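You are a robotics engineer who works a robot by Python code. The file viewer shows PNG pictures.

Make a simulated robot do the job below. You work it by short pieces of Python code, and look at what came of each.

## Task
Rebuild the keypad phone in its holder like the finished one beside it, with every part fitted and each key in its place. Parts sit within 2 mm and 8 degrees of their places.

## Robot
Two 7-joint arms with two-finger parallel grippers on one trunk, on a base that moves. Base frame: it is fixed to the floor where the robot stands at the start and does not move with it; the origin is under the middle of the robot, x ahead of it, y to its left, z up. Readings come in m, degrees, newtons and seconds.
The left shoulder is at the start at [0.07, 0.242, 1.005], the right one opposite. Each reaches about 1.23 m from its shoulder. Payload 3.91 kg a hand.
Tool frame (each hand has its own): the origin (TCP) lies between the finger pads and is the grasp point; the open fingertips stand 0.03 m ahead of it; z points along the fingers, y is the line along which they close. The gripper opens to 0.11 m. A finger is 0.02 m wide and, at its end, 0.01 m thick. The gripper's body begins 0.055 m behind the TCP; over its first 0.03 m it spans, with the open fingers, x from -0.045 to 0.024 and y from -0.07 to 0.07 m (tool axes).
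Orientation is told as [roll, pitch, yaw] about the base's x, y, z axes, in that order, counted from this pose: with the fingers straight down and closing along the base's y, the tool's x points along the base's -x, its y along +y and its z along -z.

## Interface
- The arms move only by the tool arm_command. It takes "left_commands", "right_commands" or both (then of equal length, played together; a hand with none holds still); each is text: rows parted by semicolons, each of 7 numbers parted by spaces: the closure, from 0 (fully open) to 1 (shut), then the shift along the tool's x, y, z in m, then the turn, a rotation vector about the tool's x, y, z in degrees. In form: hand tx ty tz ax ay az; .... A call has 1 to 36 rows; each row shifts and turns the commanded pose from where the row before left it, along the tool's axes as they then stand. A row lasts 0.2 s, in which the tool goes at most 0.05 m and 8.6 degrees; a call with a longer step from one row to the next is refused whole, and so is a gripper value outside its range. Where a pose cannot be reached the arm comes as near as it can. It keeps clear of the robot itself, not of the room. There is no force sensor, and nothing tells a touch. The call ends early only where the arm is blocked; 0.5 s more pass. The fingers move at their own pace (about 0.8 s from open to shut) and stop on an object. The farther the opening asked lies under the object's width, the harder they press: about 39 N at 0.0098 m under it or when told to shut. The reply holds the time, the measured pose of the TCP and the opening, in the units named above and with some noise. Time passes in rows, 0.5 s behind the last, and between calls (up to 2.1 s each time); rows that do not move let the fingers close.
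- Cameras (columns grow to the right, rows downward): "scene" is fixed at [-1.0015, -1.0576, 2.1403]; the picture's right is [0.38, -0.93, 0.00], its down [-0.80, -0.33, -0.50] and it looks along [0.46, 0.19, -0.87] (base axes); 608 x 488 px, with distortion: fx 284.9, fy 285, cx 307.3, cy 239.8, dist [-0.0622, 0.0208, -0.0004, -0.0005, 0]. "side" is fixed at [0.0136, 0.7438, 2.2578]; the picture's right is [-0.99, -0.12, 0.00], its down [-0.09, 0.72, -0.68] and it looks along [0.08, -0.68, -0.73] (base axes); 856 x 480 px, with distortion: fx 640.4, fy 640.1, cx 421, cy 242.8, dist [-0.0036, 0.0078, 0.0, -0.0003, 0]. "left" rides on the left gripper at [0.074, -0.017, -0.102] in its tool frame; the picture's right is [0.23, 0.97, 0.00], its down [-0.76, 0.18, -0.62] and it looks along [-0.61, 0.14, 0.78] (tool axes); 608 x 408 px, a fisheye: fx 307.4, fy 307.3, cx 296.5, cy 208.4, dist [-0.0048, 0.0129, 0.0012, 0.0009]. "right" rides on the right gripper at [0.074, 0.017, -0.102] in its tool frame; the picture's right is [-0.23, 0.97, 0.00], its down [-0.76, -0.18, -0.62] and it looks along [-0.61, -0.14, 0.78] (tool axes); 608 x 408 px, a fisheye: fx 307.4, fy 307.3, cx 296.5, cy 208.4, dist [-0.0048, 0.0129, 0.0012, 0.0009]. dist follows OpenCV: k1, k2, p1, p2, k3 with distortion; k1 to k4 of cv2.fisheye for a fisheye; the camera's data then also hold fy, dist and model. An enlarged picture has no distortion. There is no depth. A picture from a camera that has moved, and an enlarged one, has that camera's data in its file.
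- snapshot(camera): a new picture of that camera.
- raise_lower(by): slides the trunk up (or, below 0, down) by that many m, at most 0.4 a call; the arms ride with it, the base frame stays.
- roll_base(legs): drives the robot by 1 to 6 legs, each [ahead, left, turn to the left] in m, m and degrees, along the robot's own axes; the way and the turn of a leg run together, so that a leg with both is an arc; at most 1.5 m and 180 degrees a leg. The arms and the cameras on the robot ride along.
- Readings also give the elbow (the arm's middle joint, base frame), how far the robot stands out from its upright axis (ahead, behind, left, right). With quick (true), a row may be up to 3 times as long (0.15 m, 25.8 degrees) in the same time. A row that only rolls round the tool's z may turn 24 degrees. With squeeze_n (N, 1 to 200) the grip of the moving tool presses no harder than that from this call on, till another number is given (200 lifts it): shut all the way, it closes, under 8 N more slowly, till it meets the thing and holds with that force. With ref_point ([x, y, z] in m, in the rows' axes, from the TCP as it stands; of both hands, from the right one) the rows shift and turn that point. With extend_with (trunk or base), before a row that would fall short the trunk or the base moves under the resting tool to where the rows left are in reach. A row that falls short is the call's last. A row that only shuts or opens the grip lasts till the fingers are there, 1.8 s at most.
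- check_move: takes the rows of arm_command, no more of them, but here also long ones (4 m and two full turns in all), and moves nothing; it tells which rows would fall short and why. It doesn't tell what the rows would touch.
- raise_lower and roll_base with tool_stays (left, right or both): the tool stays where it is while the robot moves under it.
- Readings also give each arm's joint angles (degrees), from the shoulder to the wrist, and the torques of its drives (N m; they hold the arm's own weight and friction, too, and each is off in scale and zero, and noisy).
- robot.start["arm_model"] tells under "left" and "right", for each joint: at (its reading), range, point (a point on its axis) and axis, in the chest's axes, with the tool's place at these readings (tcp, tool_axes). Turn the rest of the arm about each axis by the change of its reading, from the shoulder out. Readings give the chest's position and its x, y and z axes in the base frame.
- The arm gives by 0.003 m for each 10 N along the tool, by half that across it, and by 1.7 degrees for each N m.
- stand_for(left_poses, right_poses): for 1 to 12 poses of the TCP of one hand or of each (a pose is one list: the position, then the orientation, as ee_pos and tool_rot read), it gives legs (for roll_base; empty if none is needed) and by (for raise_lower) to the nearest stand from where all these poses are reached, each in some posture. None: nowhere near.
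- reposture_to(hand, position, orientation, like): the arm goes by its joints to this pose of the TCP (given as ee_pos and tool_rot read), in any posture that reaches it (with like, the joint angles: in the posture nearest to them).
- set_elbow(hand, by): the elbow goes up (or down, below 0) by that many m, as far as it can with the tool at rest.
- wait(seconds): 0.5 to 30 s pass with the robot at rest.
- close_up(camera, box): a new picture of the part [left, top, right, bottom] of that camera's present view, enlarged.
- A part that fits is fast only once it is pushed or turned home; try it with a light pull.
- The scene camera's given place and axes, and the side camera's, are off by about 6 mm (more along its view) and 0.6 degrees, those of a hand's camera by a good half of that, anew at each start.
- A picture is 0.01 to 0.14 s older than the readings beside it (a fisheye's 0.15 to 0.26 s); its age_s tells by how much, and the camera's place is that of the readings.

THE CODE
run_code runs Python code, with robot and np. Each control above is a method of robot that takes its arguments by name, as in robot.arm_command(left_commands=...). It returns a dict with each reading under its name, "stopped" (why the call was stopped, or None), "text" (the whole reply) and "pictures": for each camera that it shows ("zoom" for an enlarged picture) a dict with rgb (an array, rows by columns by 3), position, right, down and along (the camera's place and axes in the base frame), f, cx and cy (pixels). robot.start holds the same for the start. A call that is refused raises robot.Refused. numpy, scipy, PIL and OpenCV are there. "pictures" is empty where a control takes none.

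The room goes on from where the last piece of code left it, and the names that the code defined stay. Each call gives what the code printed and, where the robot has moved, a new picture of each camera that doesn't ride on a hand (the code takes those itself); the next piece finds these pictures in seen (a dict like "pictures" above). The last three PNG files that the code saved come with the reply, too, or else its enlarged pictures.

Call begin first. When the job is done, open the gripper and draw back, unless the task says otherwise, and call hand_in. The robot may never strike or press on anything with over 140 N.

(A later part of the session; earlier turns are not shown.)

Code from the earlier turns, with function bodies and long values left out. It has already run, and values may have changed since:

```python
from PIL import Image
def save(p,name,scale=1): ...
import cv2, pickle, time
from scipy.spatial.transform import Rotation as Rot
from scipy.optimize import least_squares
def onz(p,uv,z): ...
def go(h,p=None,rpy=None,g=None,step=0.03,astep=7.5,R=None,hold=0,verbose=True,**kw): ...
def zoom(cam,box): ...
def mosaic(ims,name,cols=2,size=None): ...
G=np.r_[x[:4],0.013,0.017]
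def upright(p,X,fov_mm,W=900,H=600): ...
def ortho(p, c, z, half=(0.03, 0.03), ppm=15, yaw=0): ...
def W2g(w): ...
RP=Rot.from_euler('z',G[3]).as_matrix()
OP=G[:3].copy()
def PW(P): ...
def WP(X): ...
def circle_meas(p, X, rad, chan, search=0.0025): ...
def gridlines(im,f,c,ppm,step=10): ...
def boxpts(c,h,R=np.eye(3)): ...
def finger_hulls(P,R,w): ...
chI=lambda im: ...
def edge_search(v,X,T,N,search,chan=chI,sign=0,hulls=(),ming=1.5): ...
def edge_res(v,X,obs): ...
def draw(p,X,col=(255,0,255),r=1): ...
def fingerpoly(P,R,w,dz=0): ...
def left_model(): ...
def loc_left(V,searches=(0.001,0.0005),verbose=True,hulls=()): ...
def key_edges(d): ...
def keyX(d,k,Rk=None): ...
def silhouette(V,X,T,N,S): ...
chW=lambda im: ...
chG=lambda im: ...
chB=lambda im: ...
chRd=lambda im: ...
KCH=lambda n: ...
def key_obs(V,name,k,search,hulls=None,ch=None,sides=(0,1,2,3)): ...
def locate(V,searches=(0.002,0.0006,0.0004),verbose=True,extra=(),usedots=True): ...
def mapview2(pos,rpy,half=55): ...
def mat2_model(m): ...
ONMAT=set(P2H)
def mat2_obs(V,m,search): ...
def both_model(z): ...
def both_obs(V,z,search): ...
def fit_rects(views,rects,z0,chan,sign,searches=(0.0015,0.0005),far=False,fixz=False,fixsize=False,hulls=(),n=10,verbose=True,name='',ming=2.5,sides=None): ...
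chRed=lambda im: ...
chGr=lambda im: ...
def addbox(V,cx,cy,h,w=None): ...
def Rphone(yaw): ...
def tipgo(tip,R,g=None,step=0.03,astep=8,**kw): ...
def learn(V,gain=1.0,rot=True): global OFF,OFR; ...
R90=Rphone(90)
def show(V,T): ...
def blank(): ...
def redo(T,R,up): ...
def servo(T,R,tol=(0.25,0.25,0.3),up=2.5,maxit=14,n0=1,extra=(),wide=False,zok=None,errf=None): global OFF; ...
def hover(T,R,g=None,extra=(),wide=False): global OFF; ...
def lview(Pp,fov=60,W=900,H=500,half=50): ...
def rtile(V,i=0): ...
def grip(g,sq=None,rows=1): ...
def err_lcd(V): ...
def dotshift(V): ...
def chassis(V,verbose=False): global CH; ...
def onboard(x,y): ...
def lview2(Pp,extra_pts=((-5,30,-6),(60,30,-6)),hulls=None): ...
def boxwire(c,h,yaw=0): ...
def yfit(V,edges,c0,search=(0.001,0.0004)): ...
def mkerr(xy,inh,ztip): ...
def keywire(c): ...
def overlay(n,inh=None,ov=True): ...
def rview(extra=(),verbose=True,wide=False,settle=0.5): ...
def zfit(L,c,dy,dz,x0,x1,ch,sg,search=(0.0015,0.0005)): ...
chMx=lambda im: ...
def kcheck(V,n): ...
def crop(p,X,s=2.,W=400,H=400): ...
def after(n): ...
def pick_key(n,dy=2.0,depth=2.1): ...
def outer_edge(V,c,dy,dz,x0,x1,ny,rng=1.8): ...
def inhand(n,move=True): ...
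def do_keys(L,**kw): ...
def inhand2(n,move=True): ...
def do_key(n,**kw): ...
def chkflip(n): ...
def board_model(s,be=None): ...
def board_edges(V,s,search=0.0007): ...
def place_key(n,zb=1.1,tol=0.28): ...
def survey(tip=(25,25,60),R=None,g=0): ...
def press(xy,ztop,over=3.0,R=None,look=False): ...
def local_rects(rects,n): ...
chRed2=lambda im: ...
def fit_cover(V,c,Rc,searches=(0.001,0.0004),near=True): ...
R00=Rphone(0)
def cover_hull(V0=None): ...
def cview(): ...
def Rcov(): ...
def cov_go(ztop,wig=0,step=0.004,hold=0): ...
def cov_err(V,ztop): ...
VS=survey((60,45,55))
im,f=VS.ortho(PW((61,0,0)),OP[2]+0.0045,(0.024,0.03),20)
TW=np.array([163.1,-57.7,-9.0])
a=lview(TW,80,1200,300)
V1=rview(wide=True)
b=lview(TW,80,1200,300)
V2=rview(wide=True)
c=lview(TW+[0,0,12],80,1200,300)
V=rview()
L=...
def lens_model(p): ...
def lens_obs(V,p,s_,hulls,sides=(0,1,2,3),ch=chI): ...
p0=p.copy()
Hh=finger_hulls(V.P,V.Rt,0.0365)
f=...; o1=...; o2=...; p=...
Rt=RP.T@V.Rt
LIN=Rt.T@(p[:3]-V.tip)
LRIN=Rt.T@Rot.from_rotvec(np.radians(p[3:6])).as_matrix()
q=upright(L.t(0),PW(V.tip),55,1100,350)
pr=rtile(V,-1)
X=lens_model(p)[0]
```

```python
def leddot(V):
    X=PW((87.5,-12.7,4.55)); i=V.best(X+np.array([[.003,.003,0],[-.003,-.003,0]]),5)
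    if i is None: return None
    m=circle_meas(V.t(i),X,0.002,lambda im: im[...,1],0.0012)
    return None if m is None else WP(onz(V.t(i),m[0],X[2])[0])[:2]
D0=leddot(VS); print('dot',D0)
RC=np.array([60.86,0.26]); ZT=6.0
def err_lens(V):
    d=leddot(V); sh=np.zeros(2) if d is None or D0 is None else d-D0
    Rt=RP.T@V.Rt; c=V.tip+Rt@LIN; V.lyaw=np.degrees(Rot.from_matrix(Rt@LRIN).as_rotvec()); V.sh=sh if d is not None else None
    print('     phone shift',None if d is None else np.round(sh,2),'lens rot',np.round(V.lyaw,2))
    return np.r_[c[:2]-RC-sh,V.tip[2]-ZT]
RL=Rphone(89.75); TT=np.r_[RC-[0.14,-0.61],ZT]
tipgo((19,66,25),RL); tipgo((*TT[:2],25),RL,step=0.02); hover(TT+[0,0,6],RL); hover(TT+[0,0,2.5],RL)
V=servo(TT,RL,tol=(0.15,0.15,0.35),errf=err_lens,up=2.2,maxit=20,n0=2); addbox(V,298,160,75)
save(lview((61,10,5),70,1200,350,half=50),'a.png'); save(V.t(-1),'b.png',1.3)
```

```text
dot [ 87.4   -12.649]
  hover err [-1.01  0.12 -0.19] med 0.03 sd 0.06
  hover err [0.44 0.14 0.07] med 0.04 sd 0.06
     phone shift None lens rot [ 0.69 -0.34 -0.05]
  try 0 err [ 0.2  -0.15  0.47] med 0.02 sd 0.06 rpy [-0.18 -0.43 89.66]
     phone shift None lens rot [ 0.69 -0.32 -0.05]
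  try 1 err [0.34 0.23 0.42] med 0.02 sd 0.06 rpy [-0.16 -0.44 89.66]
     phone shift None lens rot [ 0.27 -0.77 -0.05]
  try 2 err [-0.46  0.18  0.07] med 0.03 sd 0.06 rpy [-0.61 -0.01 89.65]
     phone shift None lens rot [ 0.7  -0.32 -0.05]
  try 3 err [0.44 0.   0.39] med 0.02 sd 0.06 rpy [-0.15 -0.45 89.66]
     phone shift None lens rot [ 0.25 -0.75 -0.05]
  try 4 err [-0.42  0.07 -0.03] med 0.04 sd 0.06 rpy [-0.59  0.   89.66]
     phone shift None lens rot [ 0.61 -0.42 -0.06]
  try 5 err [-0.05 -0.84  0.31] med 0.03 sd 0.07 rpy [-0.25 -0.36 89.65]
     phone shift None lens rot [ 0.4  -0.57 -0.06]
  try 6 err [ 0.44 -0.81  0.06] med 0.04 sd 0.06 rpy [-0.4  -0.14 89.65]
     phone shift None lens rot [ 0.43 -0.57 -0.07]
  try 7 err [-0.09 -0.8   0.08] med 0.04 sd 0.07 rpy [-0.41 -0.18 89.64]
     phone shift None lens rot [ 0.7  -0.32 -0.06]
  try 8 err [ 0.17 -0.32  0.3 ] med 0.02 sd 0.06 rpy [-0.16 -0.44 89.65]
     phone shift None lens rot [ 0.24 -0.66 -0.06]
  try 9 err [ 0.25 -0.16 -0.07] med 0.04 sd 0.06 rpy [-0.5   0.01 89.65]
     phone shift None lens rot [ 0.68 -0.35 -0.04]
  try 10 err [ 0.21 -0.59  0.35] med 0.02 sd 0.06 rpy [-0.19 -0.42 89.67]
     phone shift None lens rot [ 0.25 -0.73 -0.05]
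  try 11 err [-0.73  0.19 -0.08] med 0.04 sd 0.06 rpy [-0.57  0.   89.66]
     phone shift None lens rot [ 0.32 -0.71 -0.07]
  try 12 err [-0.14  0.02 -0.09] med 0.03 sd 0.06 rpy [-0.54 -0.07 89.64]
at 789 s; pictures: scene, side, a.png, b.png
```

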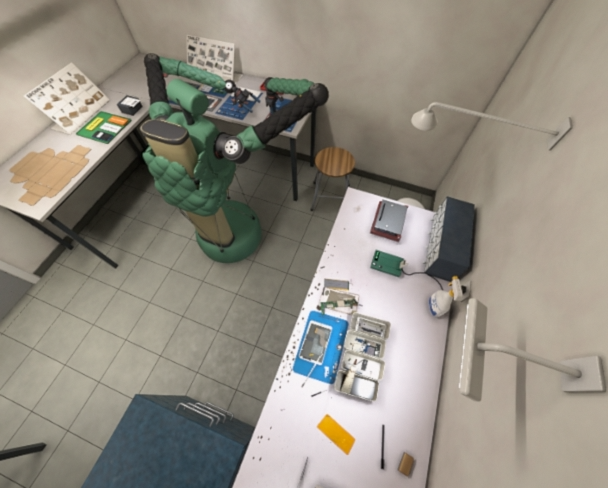

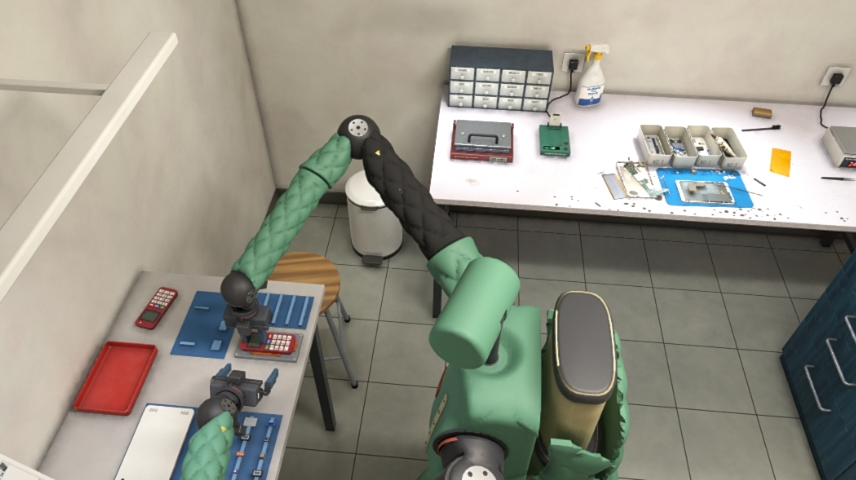

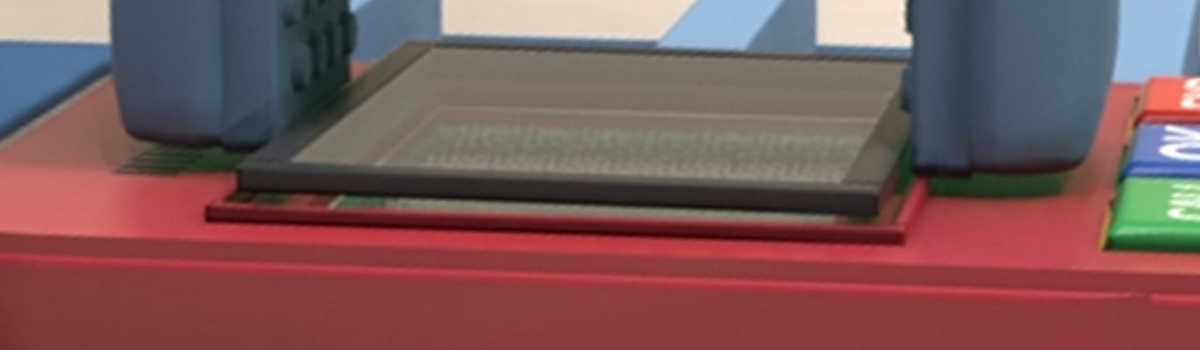

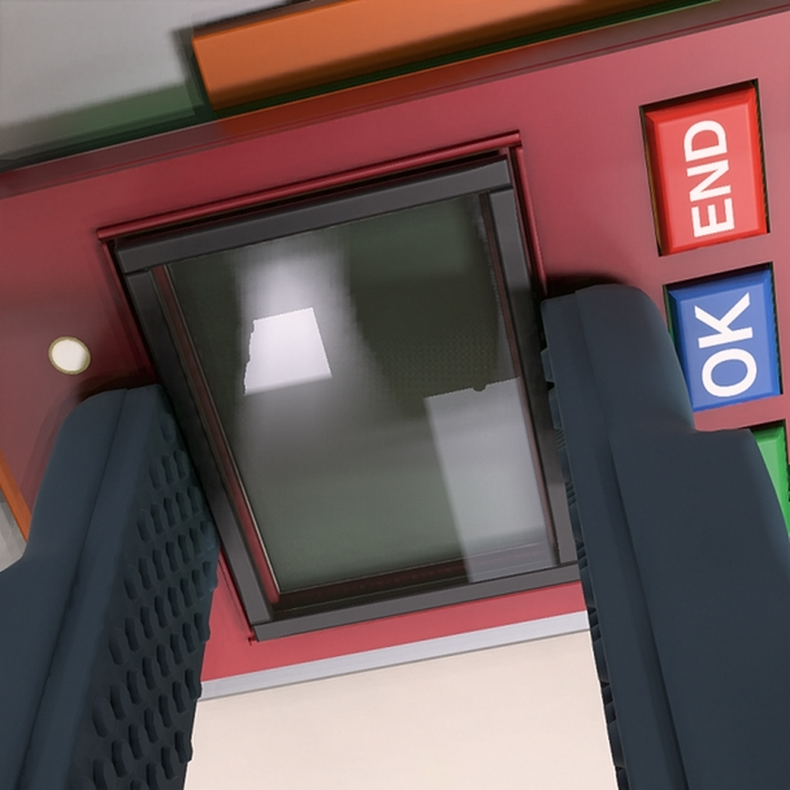

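```python
Rt=RP.T@V.Rt; c=V.tip+Rt@LIN; print('lens base',c,V.tip)
def blob(V,i):
    p=V.t(i); im,f=ortho(p,PW((87.4,-12.65,0)),OP[2]+0.00455,(0.004,0.004),25); g=im[...,1].astype(float); m=g>(g.max()+np.median(g))/2
    yy,xx=np.nonzero(m); return WP(f(xx.mean(),yy.mean()))[:2],np.sqrt(m.sum()/np.pi)/25
print(blob(VS,VS.best(PW(boxpts([87.4,-12.65,4.5],[4,4,0])))),blob(V,len(V.tiles)-1))
im,f=ortho(V.t(-1),PW((*RC,0)),OP[2]+0.0047,(0.022,0.028),20,G[3]); im0,f=VS.ortho(PW((*RC,0)),OP[2]+0.0047,(0.022,0.028),20)
for I in(im,im0):
    for sx in(-1,1):
        for sy in(-1,1): cv2.drawMarker(I,(int(560+sy*24.5*20),int(440+sx*19.5*20)),(0,255,255),cv2.MARKER_CROSS,16,1)
mosaic([im[:,820:],im0[:,820:],im[:,:300],im0[:,:300]],'a.png',4)
```

```text
lens base [60.7163  0.2754  5.6612] [60.5785  0.886   5.9079]
(array([ 87.3952, -12.6511]), np.float64(1.9888943203657663)) (array([ 87.3786, -12.6699]), np.float64(1.6916658064602332))
at 789 s; pictures: a.png
```

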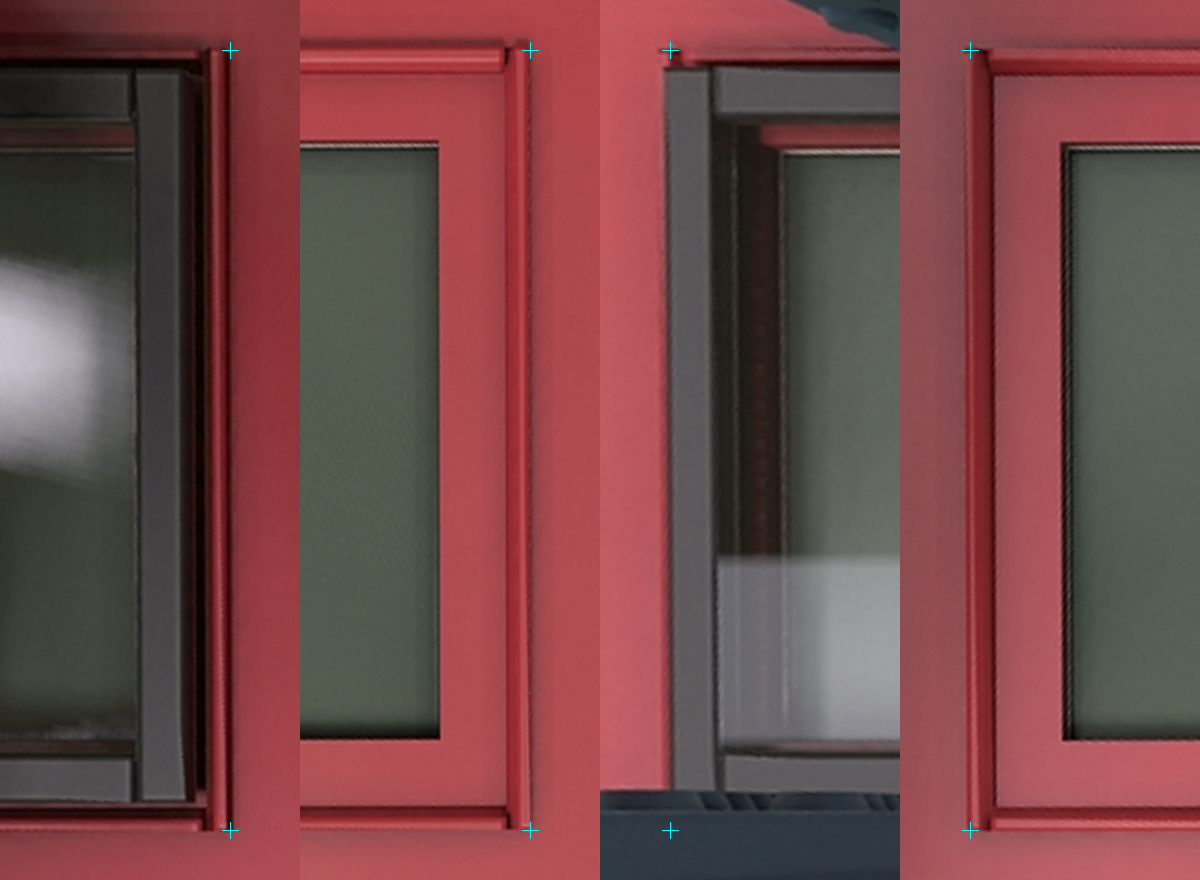

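```python
grip(W2g(0.0392)); tipgo(TT+[0,0,6],RL,step=0.003); tipgo(TT+[0,0,25],R90)
VS2=survey((60,45,55)); VS2.add(PW((61,0,5)),50)
im,f=VS2.ortho(PW((61,0,0)),OP[2]+0.0053,(0.024,0.03),18); Image.fromarray(gridlines(im,f,(61,0),18,5)).save('a.png')
A=lview((61,10,4),60,1200,330,half=50); B=lview((372,-60,-6),80,1200,330,half=50); mosaic([A,B],'b.png',1)
```

```text
width 0.0394
loc dots 0 edges [164, 87, 82] med 0.060 shift [-0.39  0.36 -1.08] [ 0.07 -0.19  0.01] tip [59.58 44.9  53.47] sd [0.02 0.03 0.04] rpy [-0.28  0.17 90.21]
at 793 s; pictures: scene, side, a.png, b.png
```

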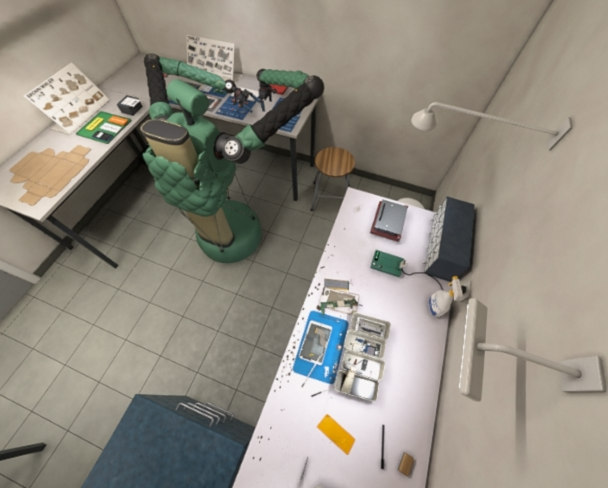

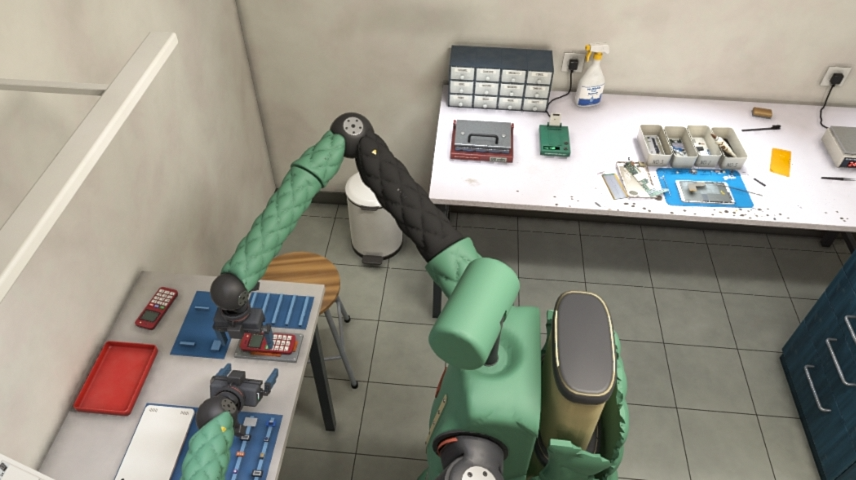

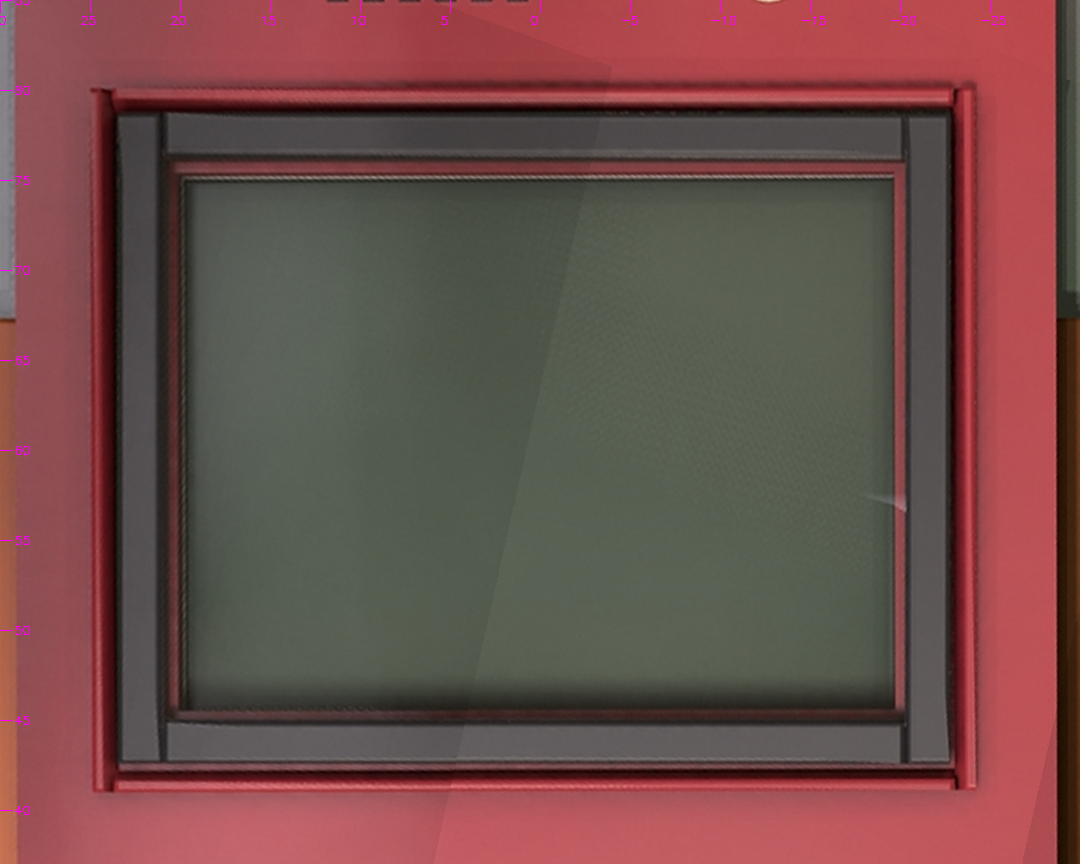

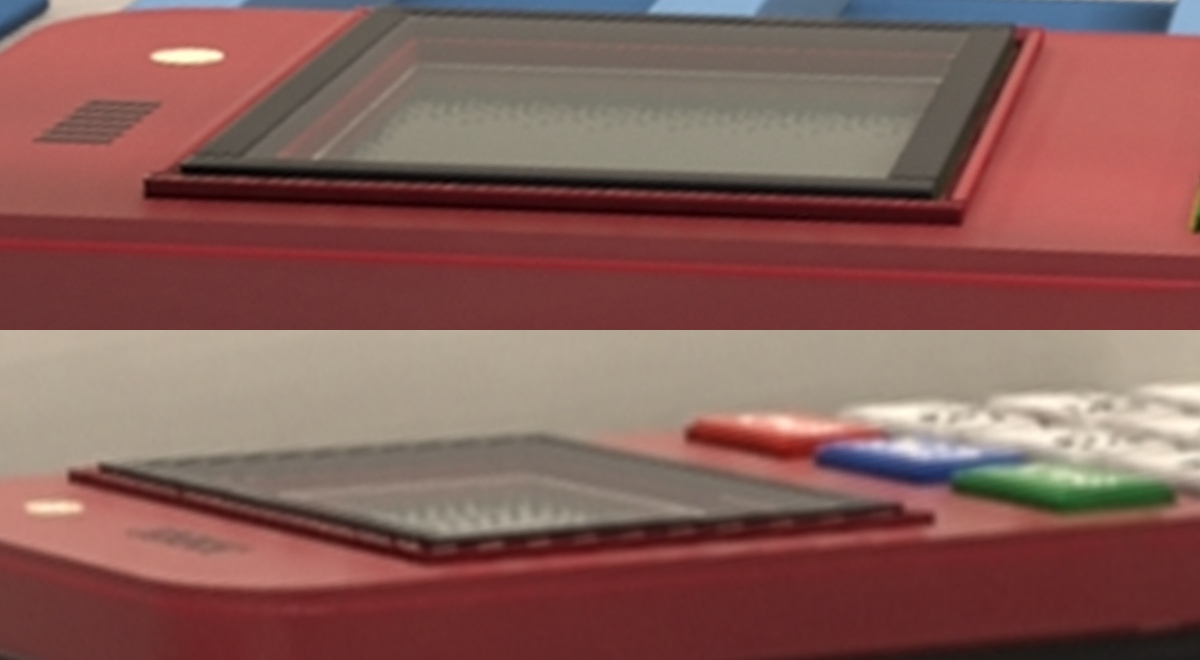

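```python
A=lview((61,10,4),60,1200,330,half=50)
tipgo((61,0,45),R90,g=W2g(0.002))
i1=press((60.9,0.3),5.9,over=4.0,look=True)
tipgo((61,0,30),R90); robot.wait(seconds=0.6)
B=lview((61,10,4),60,1200,330,half=50); mosaic([A,i1,B],'a.png',1)
```

```text
hover err [-0.65 -0.03 -0.74] med 0.06 sd 0.05
  pressed at (60.9, 0.3) tip [61.2   0.47  6.05] cmd z 1.9 force ~14 N
at 804 s; pictures: scene, side, a.png
```

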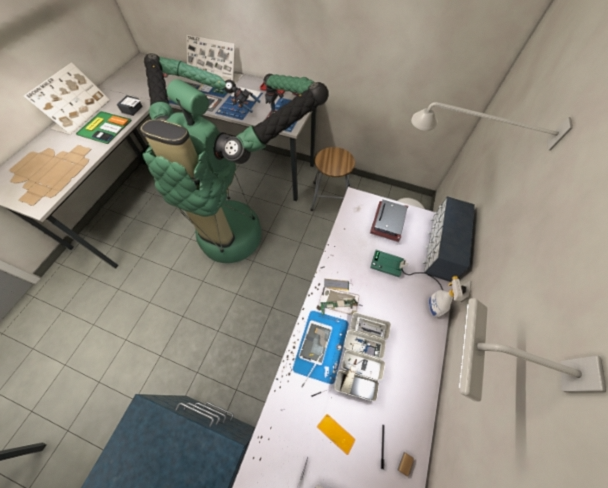

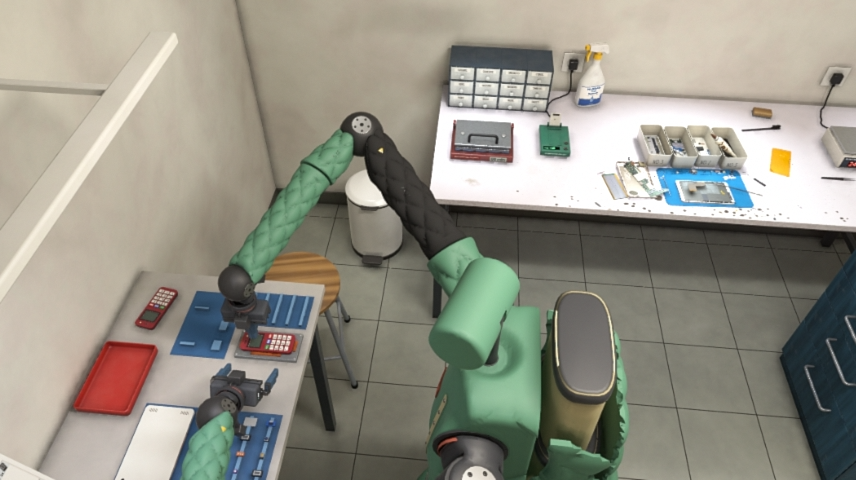

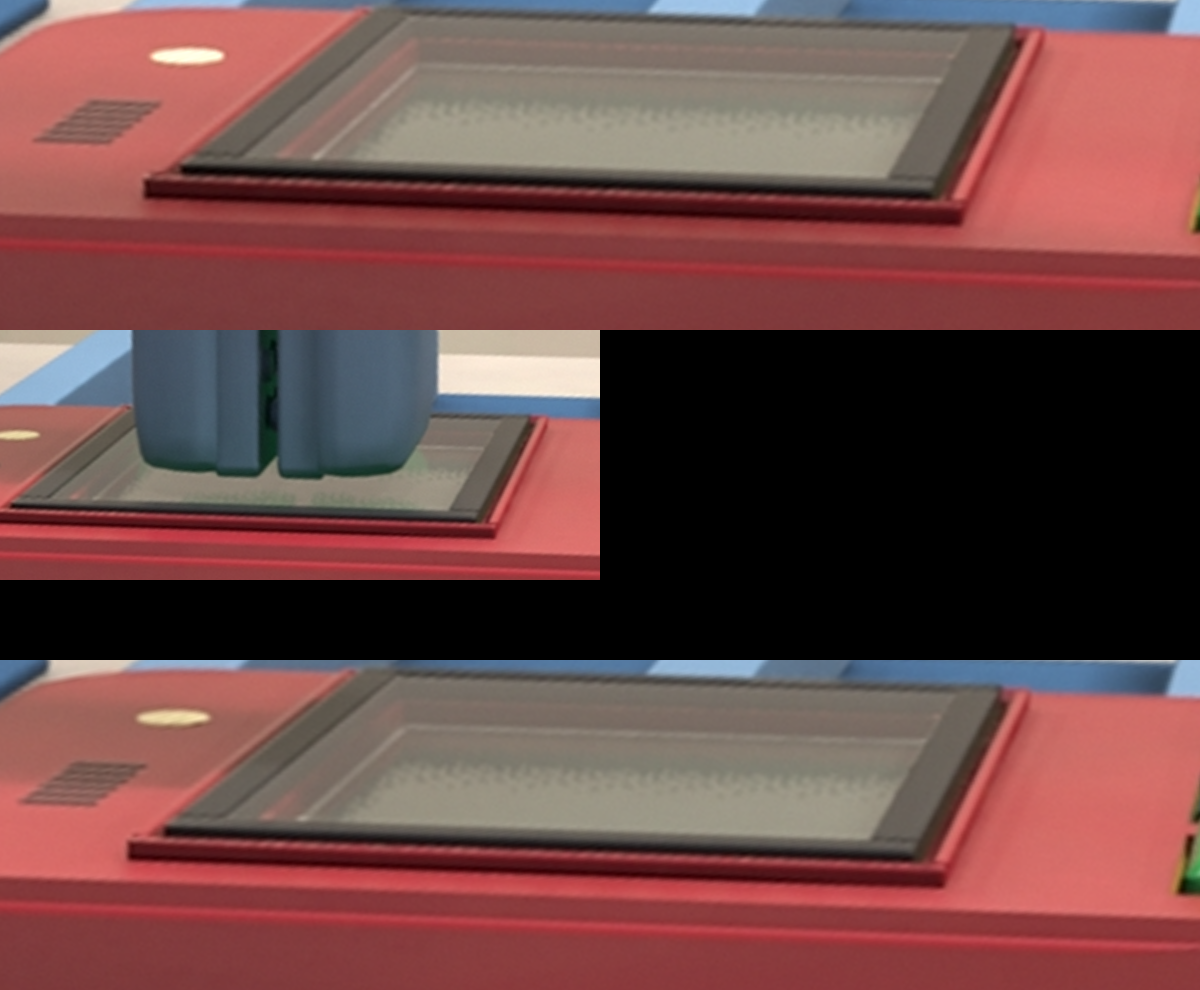

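```python
VF=survey((25,45,70))
im,f=VF.ortho(PW((28,0,0)),OP[2]+0.0052,(0.085,0.045),7); Image.fromarray(im).save('a.png')
A=lview((28,0,2),170,1300,330,half=100)
r=go('right',[0.50,-0.30,1.05],[0,0,90],g=0,squeeze_n=200)
r=go('left',[0.53,-0.02,1.0]); r=go('left',[0.48,0.08,1.08]); print(r['left_elbow'],r['left_width'],r['right_width'])
robot.wait(seconds=2)
p=zoom('side',[120,270,330,400]); mosaic([A,p],'b.png',1)
```

```text
loc dots 0 edges [219, 89, 77] med 0.035 shift [-0.38 -1.75  0.6 ] [ 0.29 -0.1  -0.02] tip [24.98 44.54 69.5 ] sd [0.02 0.03 0.04] rpy [-0.15 -0.07 89.81]
right t=808.0 err mm [-1.2 -1.2  2. ] pos [ 0.4988 -0.3012  1.052 ] rot [-0.4, 0.1, 90.2] w 0.1097
left t=809.3 err mm [0.  1.1 1.9] pos [ 0.53   -0.0189  1.0019] rot [-0.4, -59.7, -89.9] w 0.1103
left t=811.4 err mm [-1.3  1.9  4.2] pos [0.4787 0.0819 1.0842] rot [-0.2, -59.8, -89.8] w 0.1103
[0.2338, 0.6871, 1.1746] 0.1103 0.1097
at 813 s; pictures: scene, side, a.png, b.png
```

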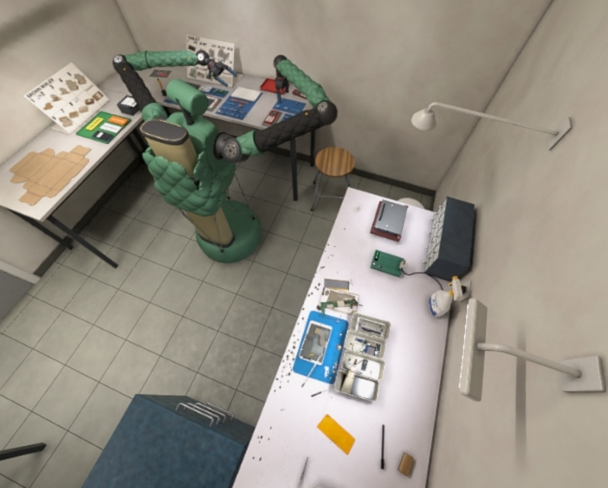

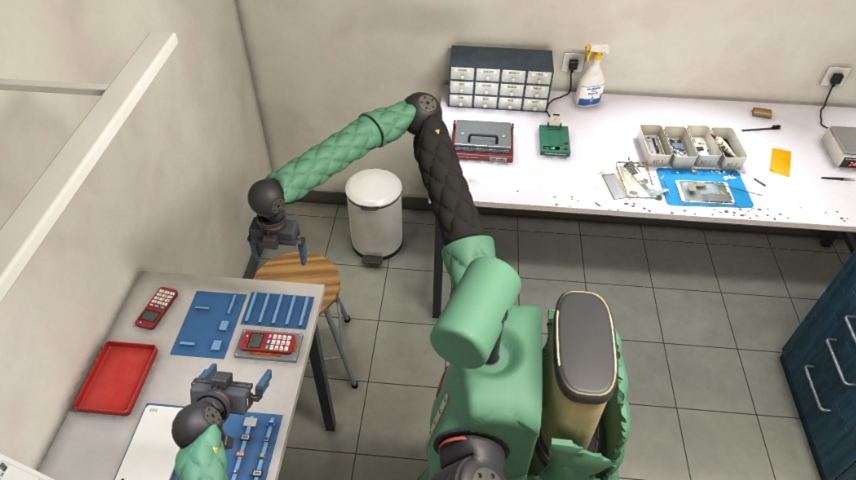

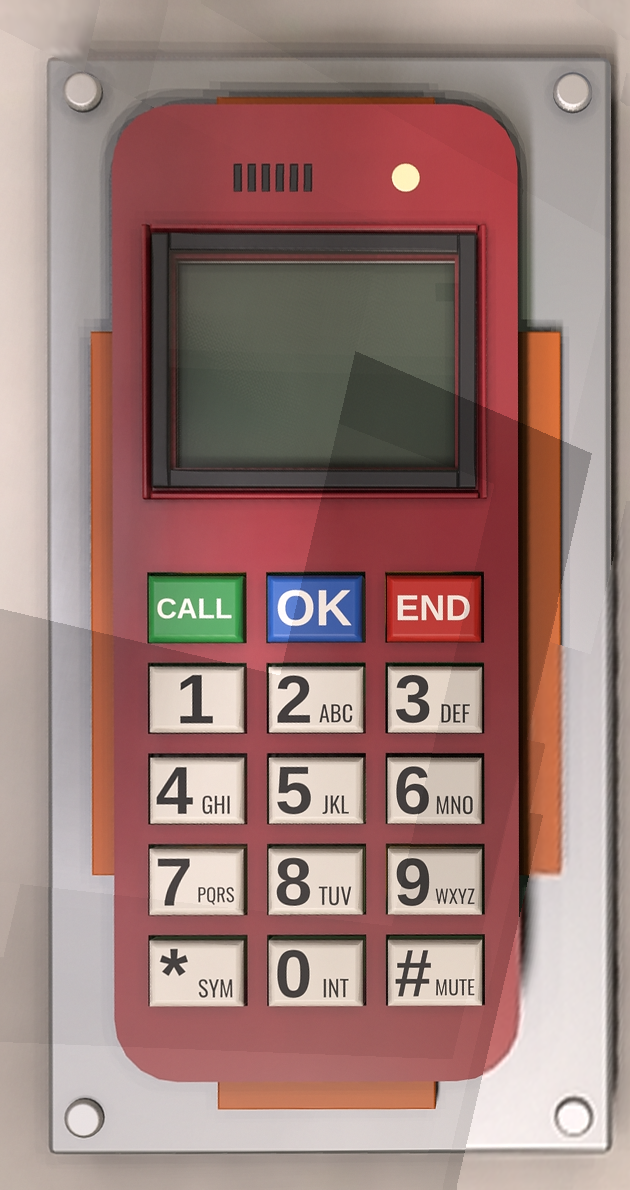

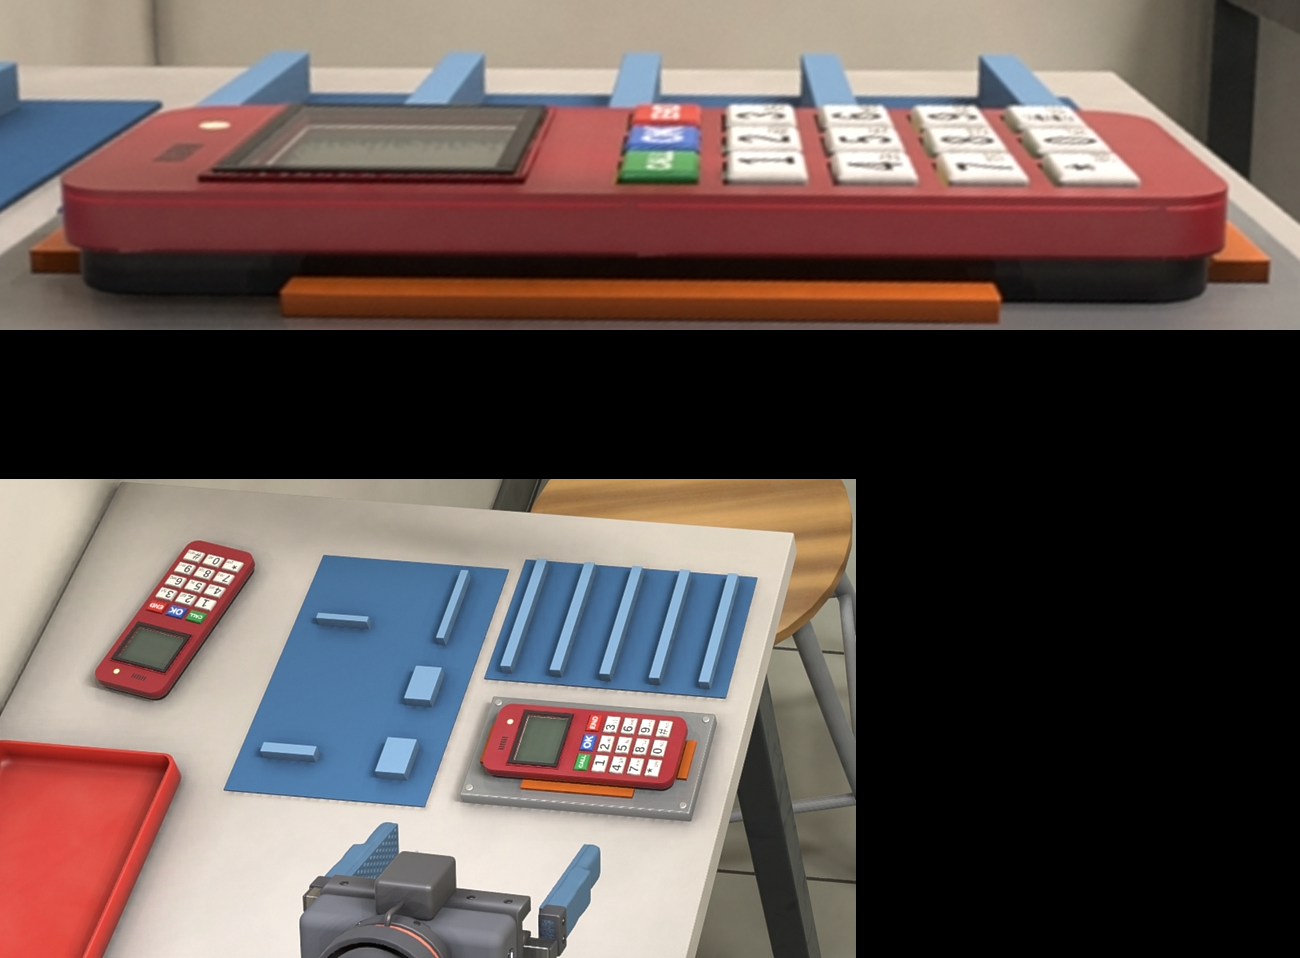

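Request:
hand_in()

```text
Handed in.
```

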